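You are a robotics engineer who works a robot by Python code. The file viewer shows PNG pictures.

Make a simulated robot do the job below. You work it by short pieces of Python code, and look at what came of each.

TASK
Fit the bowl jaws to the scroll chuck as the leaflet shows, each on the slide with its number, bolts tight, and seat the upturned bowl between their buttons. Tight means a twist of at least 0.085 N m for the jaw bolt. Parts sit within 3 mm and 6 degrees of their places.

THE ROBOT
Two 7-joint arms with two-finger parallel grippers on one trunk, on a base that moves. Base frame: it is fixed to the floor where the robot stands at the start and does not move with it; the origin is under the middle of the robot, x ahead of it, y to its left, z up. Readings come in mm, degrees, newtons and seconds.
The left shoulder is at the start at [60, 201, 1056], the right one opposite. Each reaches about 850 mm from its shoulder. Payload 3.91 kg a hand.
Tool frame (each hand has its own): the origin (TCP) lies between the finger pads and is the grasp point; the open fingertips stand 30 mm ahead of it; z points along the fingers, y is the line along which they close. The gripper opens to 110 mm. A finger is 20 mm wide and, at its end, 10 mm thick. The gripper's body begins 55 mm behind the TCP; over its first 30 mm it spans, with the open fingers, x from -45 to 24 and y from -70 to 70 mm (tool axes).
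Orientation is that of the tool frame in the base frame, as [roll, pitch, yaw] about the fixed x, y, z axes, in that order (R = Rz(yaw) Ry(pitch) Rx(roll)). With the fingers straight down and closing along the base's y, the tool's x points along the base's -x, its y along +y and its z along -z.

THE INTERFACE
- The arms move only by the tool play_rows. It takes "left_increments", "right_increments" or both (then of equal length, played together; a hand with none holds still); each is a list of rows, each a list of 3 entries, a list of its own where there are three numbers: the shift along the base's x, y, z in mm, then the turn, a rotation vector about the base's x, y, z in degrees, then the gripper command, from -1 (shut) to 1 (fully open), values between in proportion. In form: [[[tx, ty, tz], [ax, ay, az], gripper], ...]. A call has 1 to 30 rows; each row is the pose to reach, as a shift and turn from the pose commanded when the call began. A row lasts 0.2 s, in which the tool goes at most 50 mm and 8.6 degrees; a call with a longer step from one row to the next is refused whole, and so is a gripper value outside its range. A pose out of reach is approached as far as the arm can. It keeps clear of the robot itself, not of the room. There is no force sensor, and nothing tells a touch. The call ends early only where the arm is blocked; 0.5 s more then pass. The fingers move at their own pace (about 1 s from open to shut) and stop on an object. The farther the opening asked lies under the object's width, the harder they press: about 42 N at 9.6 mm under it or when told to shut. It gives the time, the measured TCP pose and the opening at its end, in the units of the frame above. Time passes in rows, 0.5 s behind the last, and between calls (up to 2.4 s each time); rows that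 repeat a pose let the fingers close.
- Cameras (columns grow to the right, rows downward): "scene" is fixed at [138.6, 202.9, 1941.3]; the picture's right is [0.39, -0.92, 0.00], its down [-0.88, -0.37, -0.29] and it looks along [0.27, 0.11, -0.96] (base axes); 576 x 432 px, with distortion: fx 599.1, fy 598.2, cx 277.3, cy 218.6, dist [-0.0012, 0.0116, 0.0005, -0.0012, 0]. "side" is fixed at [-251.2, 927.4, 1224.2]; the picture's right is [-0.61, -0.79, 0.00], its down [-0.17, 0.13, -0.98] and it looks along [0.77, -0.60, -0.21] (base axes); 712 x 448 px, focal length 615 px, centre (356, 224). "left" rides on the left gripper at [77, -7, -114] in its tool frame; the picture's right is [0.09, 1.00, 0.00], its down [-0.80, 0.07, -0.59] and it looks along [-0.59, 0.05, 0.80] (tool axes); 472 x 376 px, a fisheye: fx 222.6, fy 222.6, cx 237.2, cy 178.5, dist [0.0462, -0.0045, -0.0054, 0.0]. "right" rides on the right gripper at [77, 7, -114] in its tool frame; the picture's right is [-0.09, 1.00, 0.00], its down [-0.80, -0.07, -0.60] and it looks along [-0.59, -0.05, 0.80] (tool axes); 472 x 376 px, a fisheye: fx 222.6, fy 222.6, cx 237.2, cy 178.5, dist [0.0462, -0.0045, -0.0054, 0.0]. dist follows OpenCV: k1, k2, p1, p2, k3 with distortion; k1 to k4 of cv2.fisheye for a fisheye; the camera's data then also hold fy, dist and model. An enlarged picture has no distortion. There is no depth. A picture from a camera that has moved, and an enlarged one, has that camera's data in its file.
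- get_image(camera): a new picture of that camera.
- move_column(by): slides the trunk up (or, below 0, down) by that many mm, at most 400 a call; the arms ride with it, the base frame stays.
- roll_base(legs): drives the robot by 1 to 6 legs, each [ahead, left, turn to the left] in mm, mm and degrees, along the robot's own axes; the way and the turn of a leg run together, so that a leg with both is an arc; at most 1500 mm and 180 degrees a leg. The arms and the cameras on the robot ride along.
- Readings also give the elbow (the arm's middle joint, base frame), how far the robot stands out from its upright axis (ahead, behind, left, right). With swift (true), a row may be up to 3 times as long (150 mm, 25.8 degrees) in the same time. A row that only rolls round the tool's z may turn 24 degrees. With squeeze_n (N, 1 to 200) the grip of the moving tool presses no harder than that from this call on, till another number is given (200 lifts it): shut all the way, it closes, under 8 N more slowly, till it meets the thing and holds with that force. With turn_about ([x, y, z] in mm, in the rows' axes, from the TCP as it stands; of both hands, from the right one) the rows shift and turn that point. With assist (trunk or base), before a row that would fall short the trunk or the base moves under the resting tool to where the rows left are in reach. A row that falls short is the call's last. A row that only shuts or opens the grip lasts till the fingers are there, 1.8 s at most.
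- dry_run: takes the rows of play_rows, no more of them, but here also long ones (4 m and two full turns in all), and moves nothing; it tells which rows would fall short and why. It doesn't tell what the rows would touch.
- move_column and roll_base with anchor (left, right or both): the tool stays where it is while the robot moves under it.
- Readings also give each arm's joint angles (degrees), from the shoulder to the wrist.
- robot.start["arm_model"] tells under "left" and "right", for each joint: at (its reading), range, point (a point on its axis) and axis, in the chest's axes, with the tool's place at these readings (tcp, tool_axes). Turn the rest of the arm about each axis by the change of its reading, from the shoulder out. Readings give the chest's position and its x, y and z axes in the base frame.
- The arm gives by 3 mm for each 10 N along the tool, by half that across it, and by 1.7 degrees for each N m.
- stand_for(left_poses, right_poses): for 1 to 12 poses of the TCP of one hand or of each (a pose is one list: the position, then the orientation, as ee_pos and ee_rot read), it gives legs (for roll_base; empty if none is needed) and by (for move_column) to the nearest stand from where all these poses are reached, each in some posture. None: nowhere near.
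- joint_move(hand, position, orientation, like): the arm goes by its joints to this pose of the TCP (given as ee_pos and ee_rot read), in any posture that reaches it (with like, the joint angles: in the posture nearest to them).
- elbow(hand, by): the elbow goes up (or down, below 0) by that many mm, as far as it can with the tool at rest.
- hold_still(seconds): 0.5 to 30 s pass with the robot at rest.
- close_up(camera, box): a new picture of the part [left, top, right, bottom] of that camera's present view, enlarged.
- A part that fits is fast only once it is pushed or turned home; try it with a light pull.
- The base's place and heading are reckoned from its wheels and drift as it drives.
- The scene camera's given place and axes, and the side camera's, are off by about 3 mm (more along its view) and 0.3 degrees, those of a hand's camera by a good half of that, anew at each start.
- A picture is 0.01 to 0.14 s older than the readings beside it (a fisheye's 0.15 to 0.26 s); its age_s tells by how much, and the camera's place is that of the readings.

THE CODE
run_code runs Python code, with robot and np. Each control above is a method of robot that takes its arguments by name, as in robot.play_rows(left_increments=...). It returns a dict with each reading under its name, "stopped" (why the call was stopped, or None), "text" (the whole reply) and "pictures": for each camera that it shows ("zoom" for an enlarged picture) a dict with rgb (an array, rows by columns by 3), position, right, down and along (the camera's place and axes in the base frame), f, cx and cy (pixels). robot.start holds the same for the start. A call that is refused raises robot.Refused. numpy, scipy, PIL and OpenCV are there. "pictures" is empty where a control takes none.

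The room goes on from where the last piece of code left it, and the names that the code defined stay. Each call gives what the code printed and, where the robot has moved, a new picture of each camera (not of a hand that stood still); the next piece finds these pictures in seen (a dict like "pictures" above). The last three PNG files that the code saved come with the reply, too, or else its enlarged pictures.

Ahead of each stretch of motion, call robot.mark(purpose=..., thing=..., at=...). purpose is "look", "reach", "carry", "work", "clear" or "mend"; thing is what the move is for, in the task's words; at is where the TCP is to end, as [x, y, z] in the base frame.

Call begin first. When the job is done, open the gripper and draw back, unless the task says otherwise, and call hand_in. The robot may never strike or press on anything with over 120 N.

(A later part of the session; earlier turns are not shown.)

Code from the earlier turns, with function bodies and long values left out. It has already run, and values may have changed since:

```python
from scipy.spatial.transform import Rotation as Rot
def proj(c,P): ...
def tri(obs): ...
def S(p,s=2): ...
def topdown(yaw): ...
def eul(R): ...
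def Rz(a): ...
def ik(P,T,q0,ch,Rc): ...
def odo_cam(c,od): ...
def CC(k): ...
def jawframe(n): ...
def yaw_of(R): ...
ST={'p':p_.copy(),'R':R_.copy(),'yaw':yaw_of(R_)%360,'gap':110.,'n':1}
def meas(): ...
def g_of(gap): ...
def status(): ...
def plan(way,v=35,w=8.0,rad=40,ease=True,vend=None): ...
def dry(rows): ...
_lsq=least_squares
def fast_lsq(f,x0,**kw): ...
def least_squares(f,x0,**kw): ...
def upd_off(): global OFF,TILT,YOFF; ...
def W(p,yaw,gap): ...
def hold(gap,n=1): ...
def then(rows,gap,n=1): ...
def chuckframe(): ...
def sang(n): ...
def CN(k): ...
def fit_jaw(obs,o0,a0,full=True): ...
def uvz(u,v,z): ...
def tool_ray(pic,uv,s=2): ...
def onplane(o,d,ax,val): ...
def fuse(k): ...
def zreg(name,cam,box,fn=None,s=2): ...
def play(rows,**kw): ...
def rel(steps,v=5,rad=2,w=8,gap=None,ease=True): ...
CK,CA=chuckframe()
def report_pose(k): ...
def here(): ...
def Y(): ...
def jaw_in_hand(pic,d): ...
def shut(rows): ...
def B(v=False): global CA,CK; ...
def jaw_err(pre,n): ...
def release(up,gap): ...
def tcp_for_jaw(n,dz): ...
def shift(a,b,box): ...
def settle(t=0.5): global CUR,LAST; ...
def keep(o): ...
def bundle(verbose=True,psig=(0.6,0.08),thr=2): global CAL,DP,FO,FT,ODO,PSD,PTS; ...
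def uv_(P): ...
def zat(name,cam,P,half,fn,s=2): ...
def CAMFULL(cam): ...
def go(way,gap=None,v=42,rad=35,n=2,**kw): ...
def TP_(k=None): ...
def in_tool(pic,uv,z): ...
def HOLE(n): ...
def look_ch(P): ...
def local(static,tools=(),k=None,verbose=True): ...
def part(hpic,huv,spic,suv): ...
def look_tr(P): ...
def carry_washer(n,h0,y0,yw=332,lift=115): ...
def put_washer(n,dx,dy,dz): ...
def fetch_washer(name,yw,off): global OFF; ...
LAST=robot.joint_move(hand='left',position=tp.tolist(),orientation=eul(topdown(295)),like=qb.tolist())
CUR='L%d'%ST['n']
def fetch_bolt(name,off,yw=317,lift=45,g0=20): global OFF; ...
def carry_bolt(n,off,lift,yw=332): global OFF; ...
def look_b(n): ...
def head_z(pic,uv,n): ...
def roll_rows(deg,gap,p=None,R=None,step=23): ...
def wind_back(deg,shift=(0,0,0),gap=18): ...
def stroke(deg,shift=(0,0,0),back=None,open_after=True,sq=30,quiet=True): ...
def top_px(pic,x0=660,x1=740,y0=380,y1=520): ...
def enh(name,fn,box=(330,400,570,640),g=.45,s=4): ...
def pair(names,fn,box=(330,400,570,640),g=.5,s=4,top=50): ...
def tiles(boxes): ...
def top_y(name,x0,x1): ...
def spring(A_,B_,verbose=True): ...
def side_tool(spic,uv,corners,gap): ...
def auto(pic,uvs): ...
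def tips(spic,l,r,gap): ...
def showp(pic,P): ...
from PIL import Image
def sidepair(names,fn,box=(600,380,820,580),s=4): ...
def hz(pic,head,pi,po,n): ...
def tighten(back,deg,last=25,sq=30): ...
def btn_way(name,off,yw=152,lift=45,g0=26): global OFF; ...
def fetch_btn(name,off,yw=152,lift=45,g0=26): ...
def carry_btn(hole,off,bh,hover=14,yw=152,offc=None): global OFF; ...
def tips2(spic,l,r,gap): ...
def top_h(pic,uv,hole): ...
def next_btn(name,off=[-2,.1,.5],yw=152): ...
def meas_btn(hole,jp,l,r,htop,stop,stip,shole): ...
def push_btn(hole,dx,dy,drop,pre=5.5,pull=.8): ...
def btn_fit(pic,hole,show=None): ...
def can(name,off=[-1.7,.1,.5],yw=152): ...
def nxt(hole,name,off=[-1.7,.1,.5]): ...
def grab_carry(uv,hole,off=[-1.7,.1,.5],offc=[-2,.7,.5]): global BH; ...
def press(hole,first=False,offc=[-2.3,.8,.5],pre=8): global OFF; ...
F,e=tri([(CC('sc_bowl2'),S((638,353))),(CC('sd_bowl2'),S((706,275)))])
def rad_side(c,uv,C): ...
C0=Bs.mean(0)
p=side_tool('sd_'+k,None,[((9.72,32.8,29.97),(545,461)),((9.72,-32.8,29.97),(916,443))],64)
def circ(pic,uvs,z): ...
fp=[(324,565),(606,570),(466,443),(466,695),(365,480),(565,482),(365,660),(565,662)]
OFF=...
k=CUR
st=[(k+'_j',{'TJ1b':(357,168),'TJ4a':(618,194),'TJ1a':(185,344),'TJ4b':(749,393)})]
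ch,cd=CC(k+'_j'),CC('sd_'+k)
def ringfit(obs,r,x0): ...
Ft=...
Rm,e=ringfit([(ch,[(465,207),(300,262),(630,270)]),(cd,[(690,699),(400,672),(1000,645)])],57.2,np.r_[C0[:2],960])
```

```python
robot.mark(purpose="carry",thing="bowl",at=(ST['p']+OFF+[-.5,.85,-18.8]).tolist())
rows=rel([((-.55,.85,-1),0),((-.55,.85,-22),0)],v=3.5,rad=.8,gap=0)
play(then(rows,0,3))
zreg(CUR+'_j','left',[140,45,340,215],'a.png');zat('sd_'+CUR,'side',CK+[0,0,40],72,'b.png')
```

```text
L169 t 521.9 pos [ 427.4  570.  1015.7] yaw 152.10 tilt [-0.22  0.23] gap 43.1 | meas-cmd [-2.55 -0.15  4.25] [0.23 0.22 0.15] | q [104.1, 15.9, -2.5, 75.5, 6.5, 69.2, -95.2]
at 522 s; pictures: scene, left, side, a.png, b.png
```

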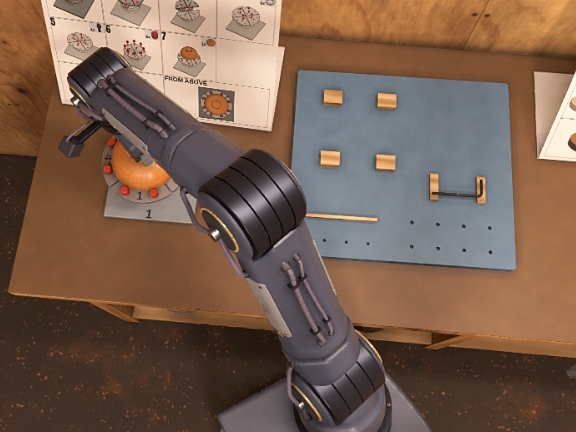

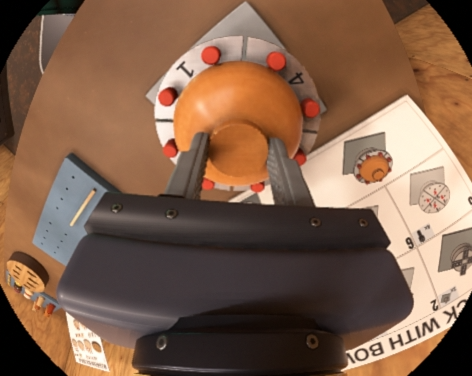

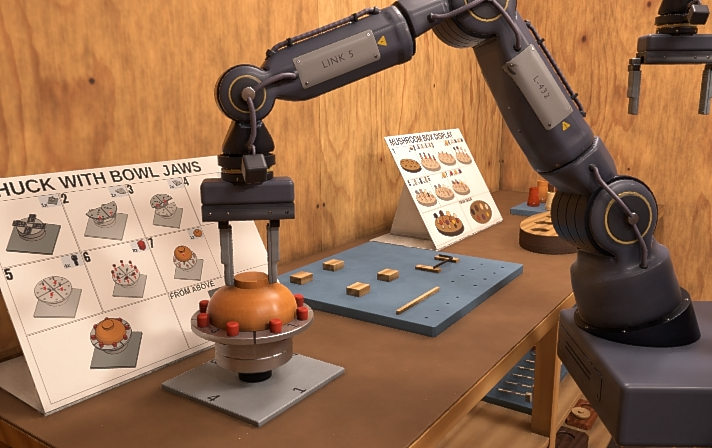

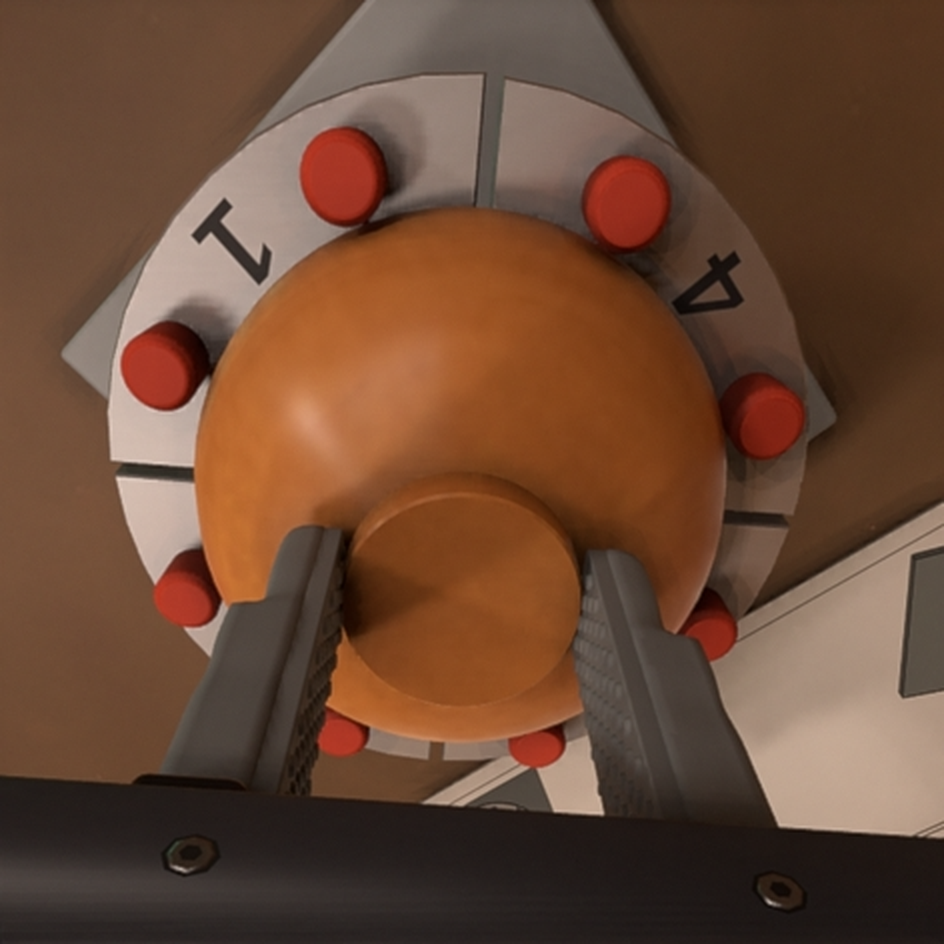

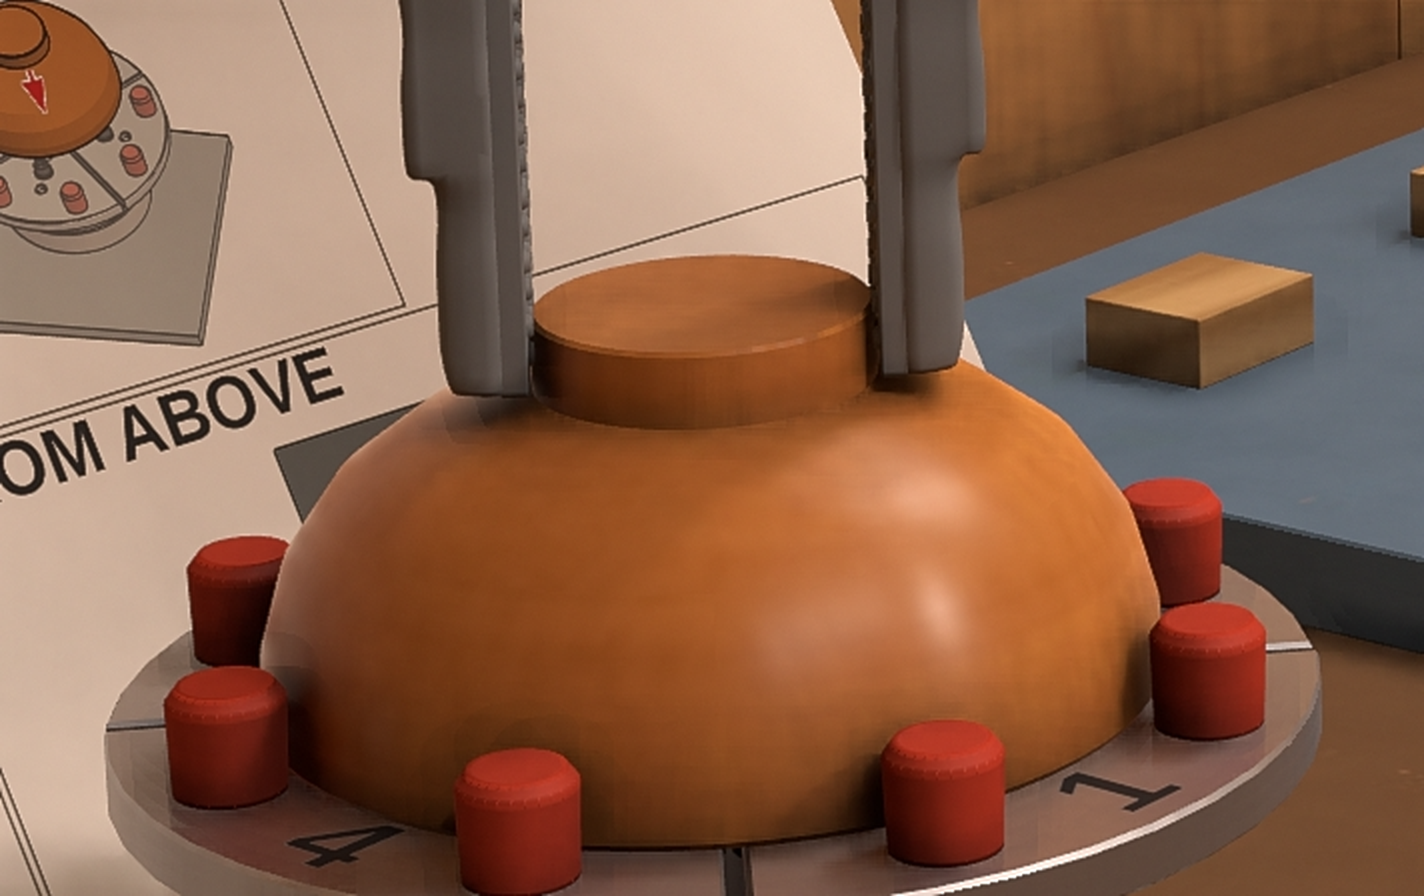

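```python
h0=here()
E=h0+np.array([-30,-190,130])
robot.mark(purpose="clear",thing="bowl",at=E.tolist())
play(then(rel([((0,0,2.6),0)],v=4,gap=0,ease=False),66,1),quiet=True)
h0=here()
rows=plan([W(h0+[0,0,80],152,80),W(E,152,110)],v=42,rad=35)
play(then(rows,110,1))
zat('fin_sd','side',CK+[0,0,40],72,'b.png');zat('fin_sc','scene',CK+[0,0,20],56,'a.png')
```

```text
L171 t 525.2 pos [ 398.6  378.8 1141.9] yaw 152.10 tilt [-0.22  0.01] gap 108.8 | meas-cmd [-1.35 -1.35  0.45] [0.01 0.22 0.15] | q [98.9, -19.8, 3.5, 98.2, 3.0, 81.7, -82.9]
at 525 s; pictures: scene, left, side, b.png, a.png
```

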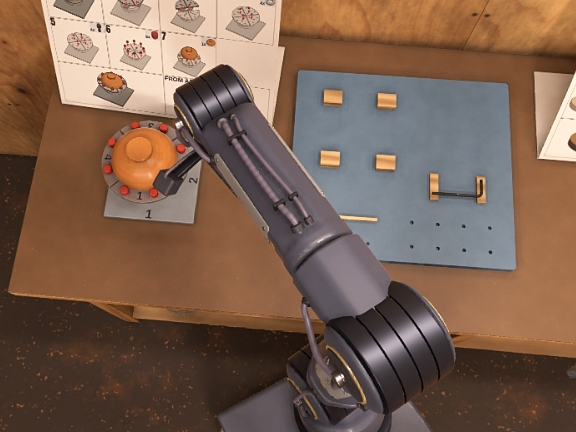

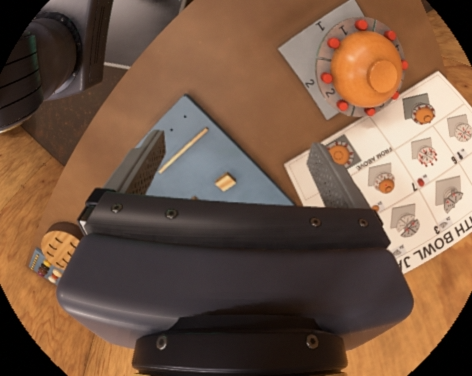

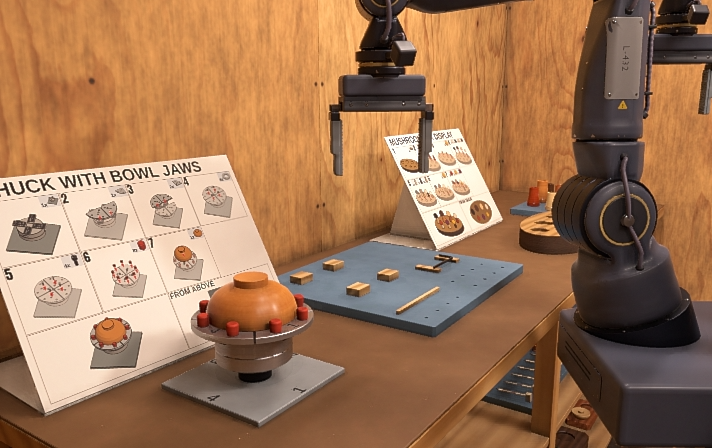

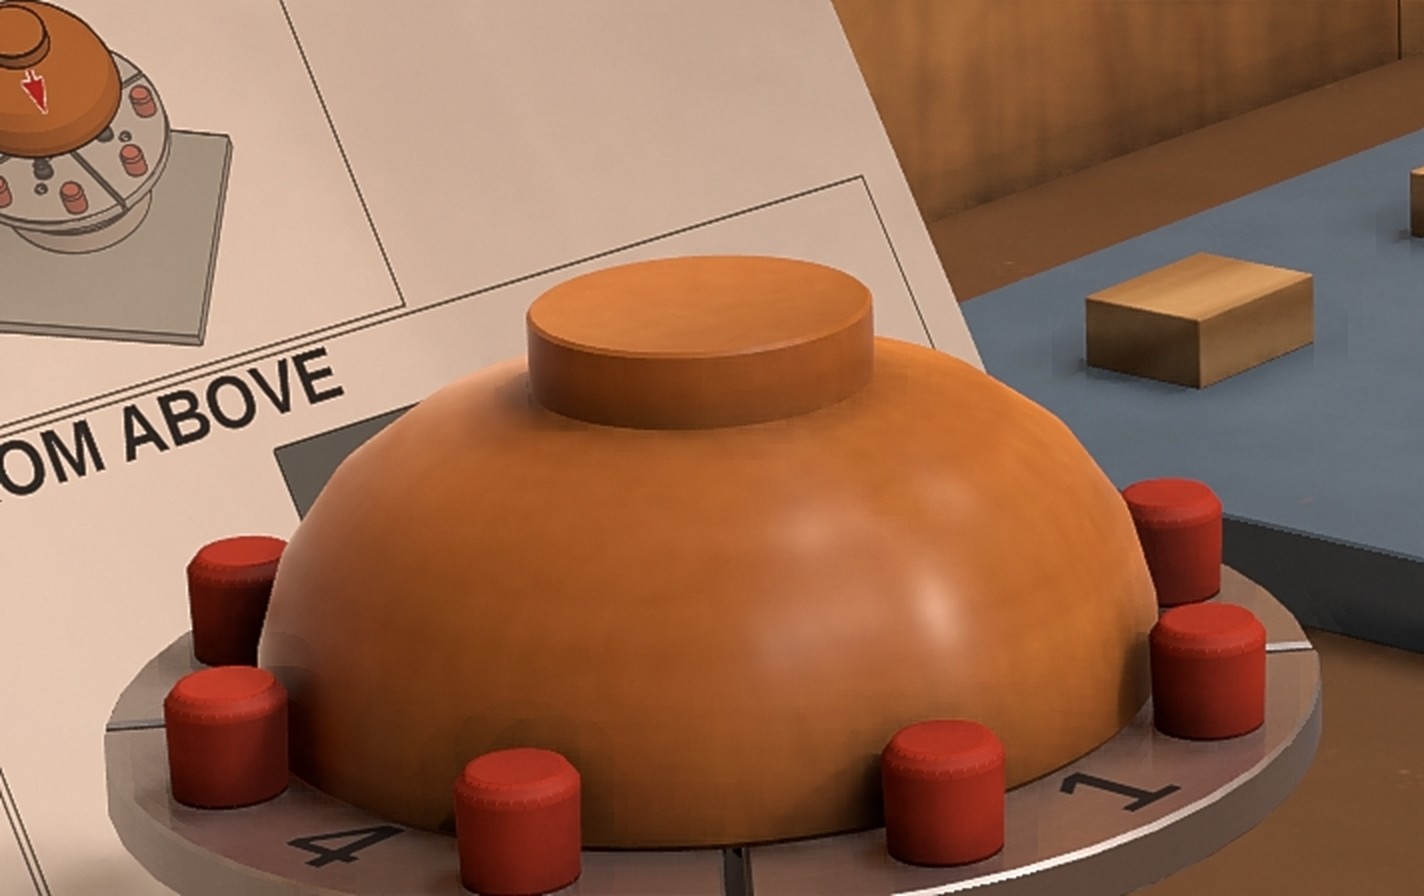

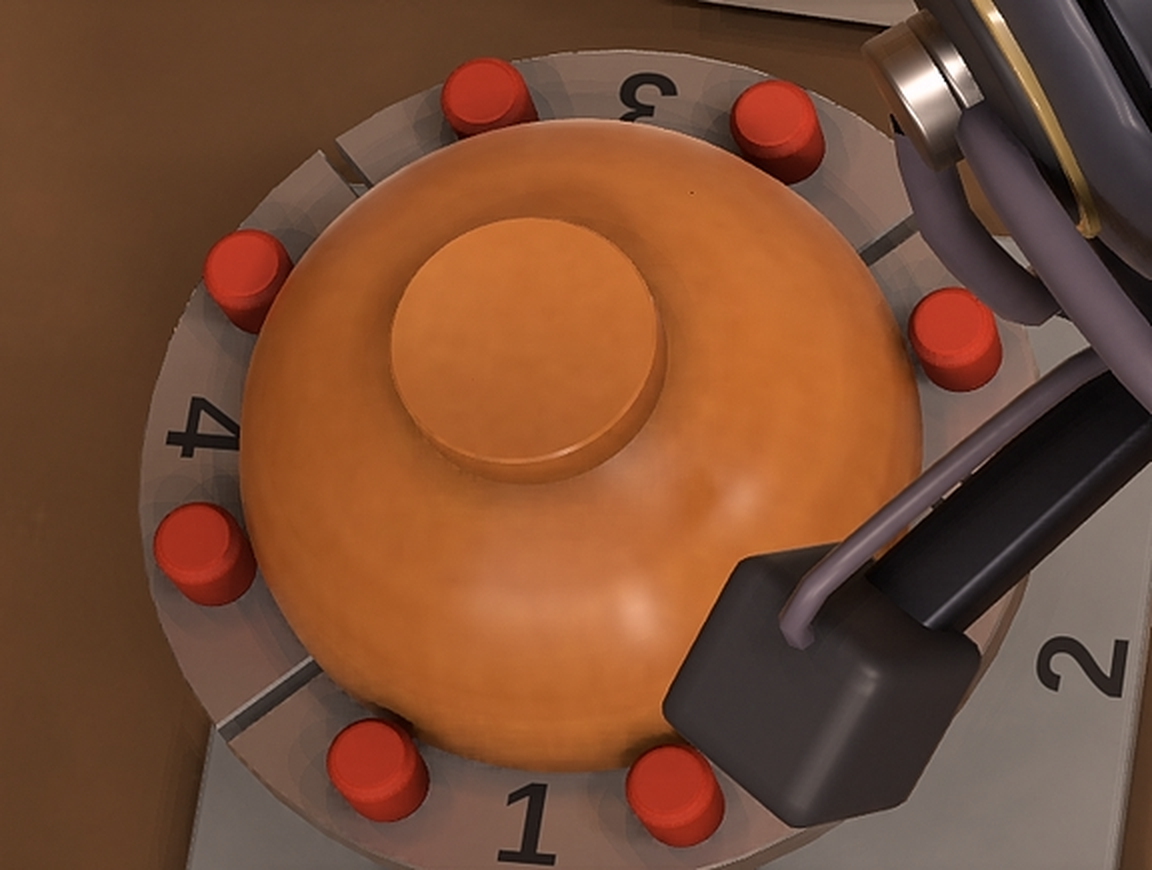

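```python
Ff,e=tri([(CC('fin_sc'),S((525,339))),(CC('fin_sd'),S((700,305)))]);print('foot centre - ring centre',Ff-C0,e,'(on the tray the foot stood',round(F[2]-867.35,2),'high)')
zreg('fin_h','left',[300,5,420,125],'a.png')
now=robot.get_image(camera='scene')['pictures']['scene']['rgb'];sd=robot.get_image(camera='side')['pictures']['side']['rgb']
s0=robot.start['pictures']
Image.fromarray(np.hstack([np.asarray(s0['scene']['rgb'],np.uint8),np.asarray(now,np.uint8)])).save('b.png')
Image.fromarray(np.hstack([np.asarray(s0['side']['rgb'],np.uint8),np.asarray(sd,np.uint8)])).save('c.png')
```

```text
foot centre - ring centre [ 0.63  0.37 51.63] [0.16, 0.16] (on the tray the foot stood 51.87 high)
at 525 s; pictures: a.png, b.png, c.png
```

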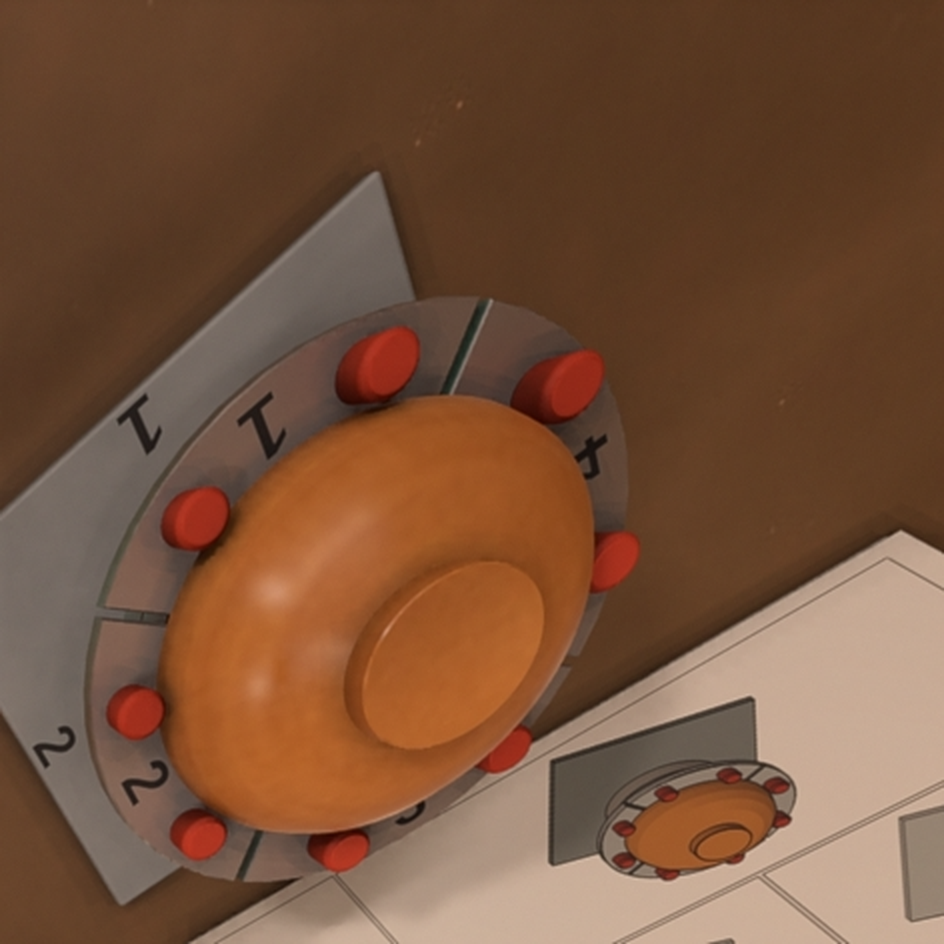

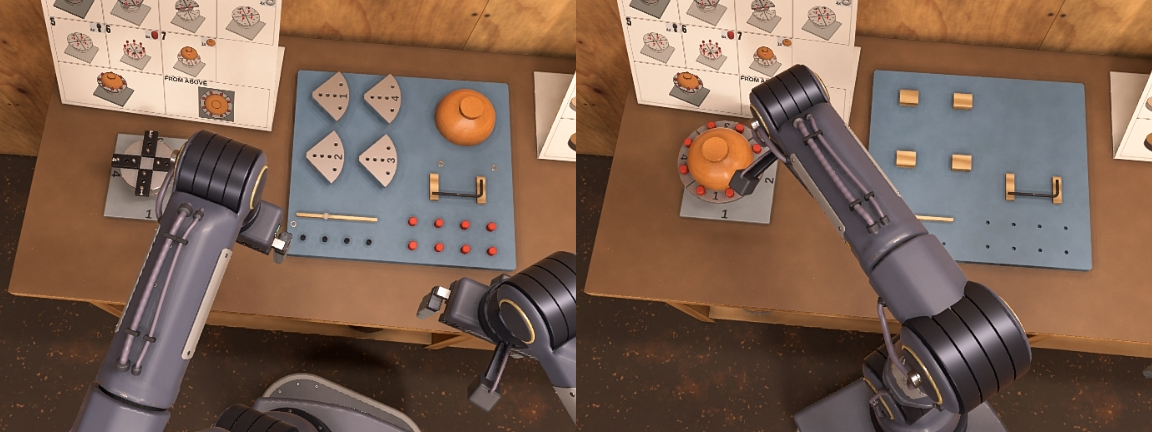

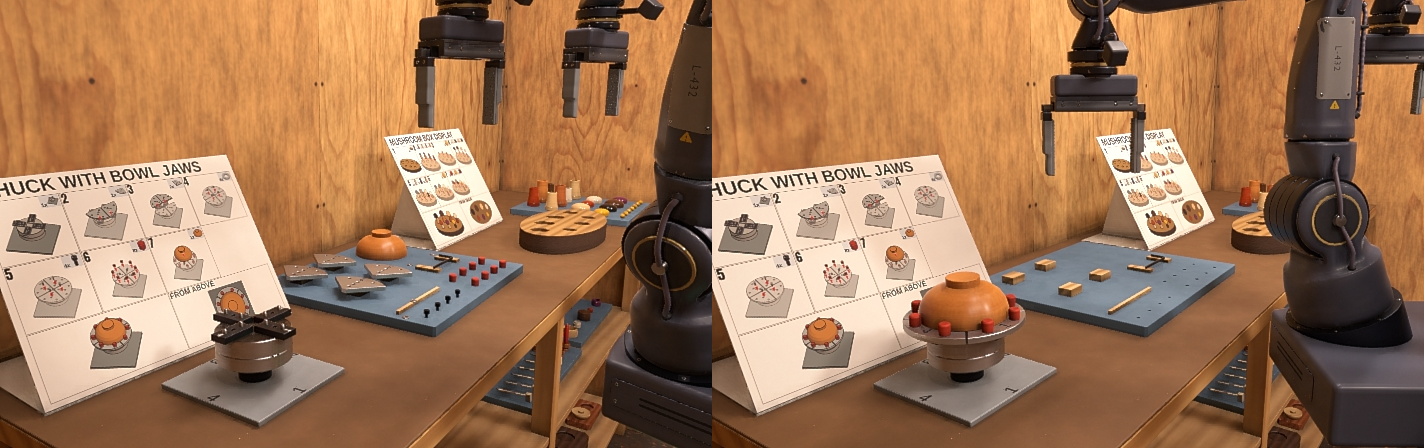

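Request:
hand_in()

```text
Handed in.
```

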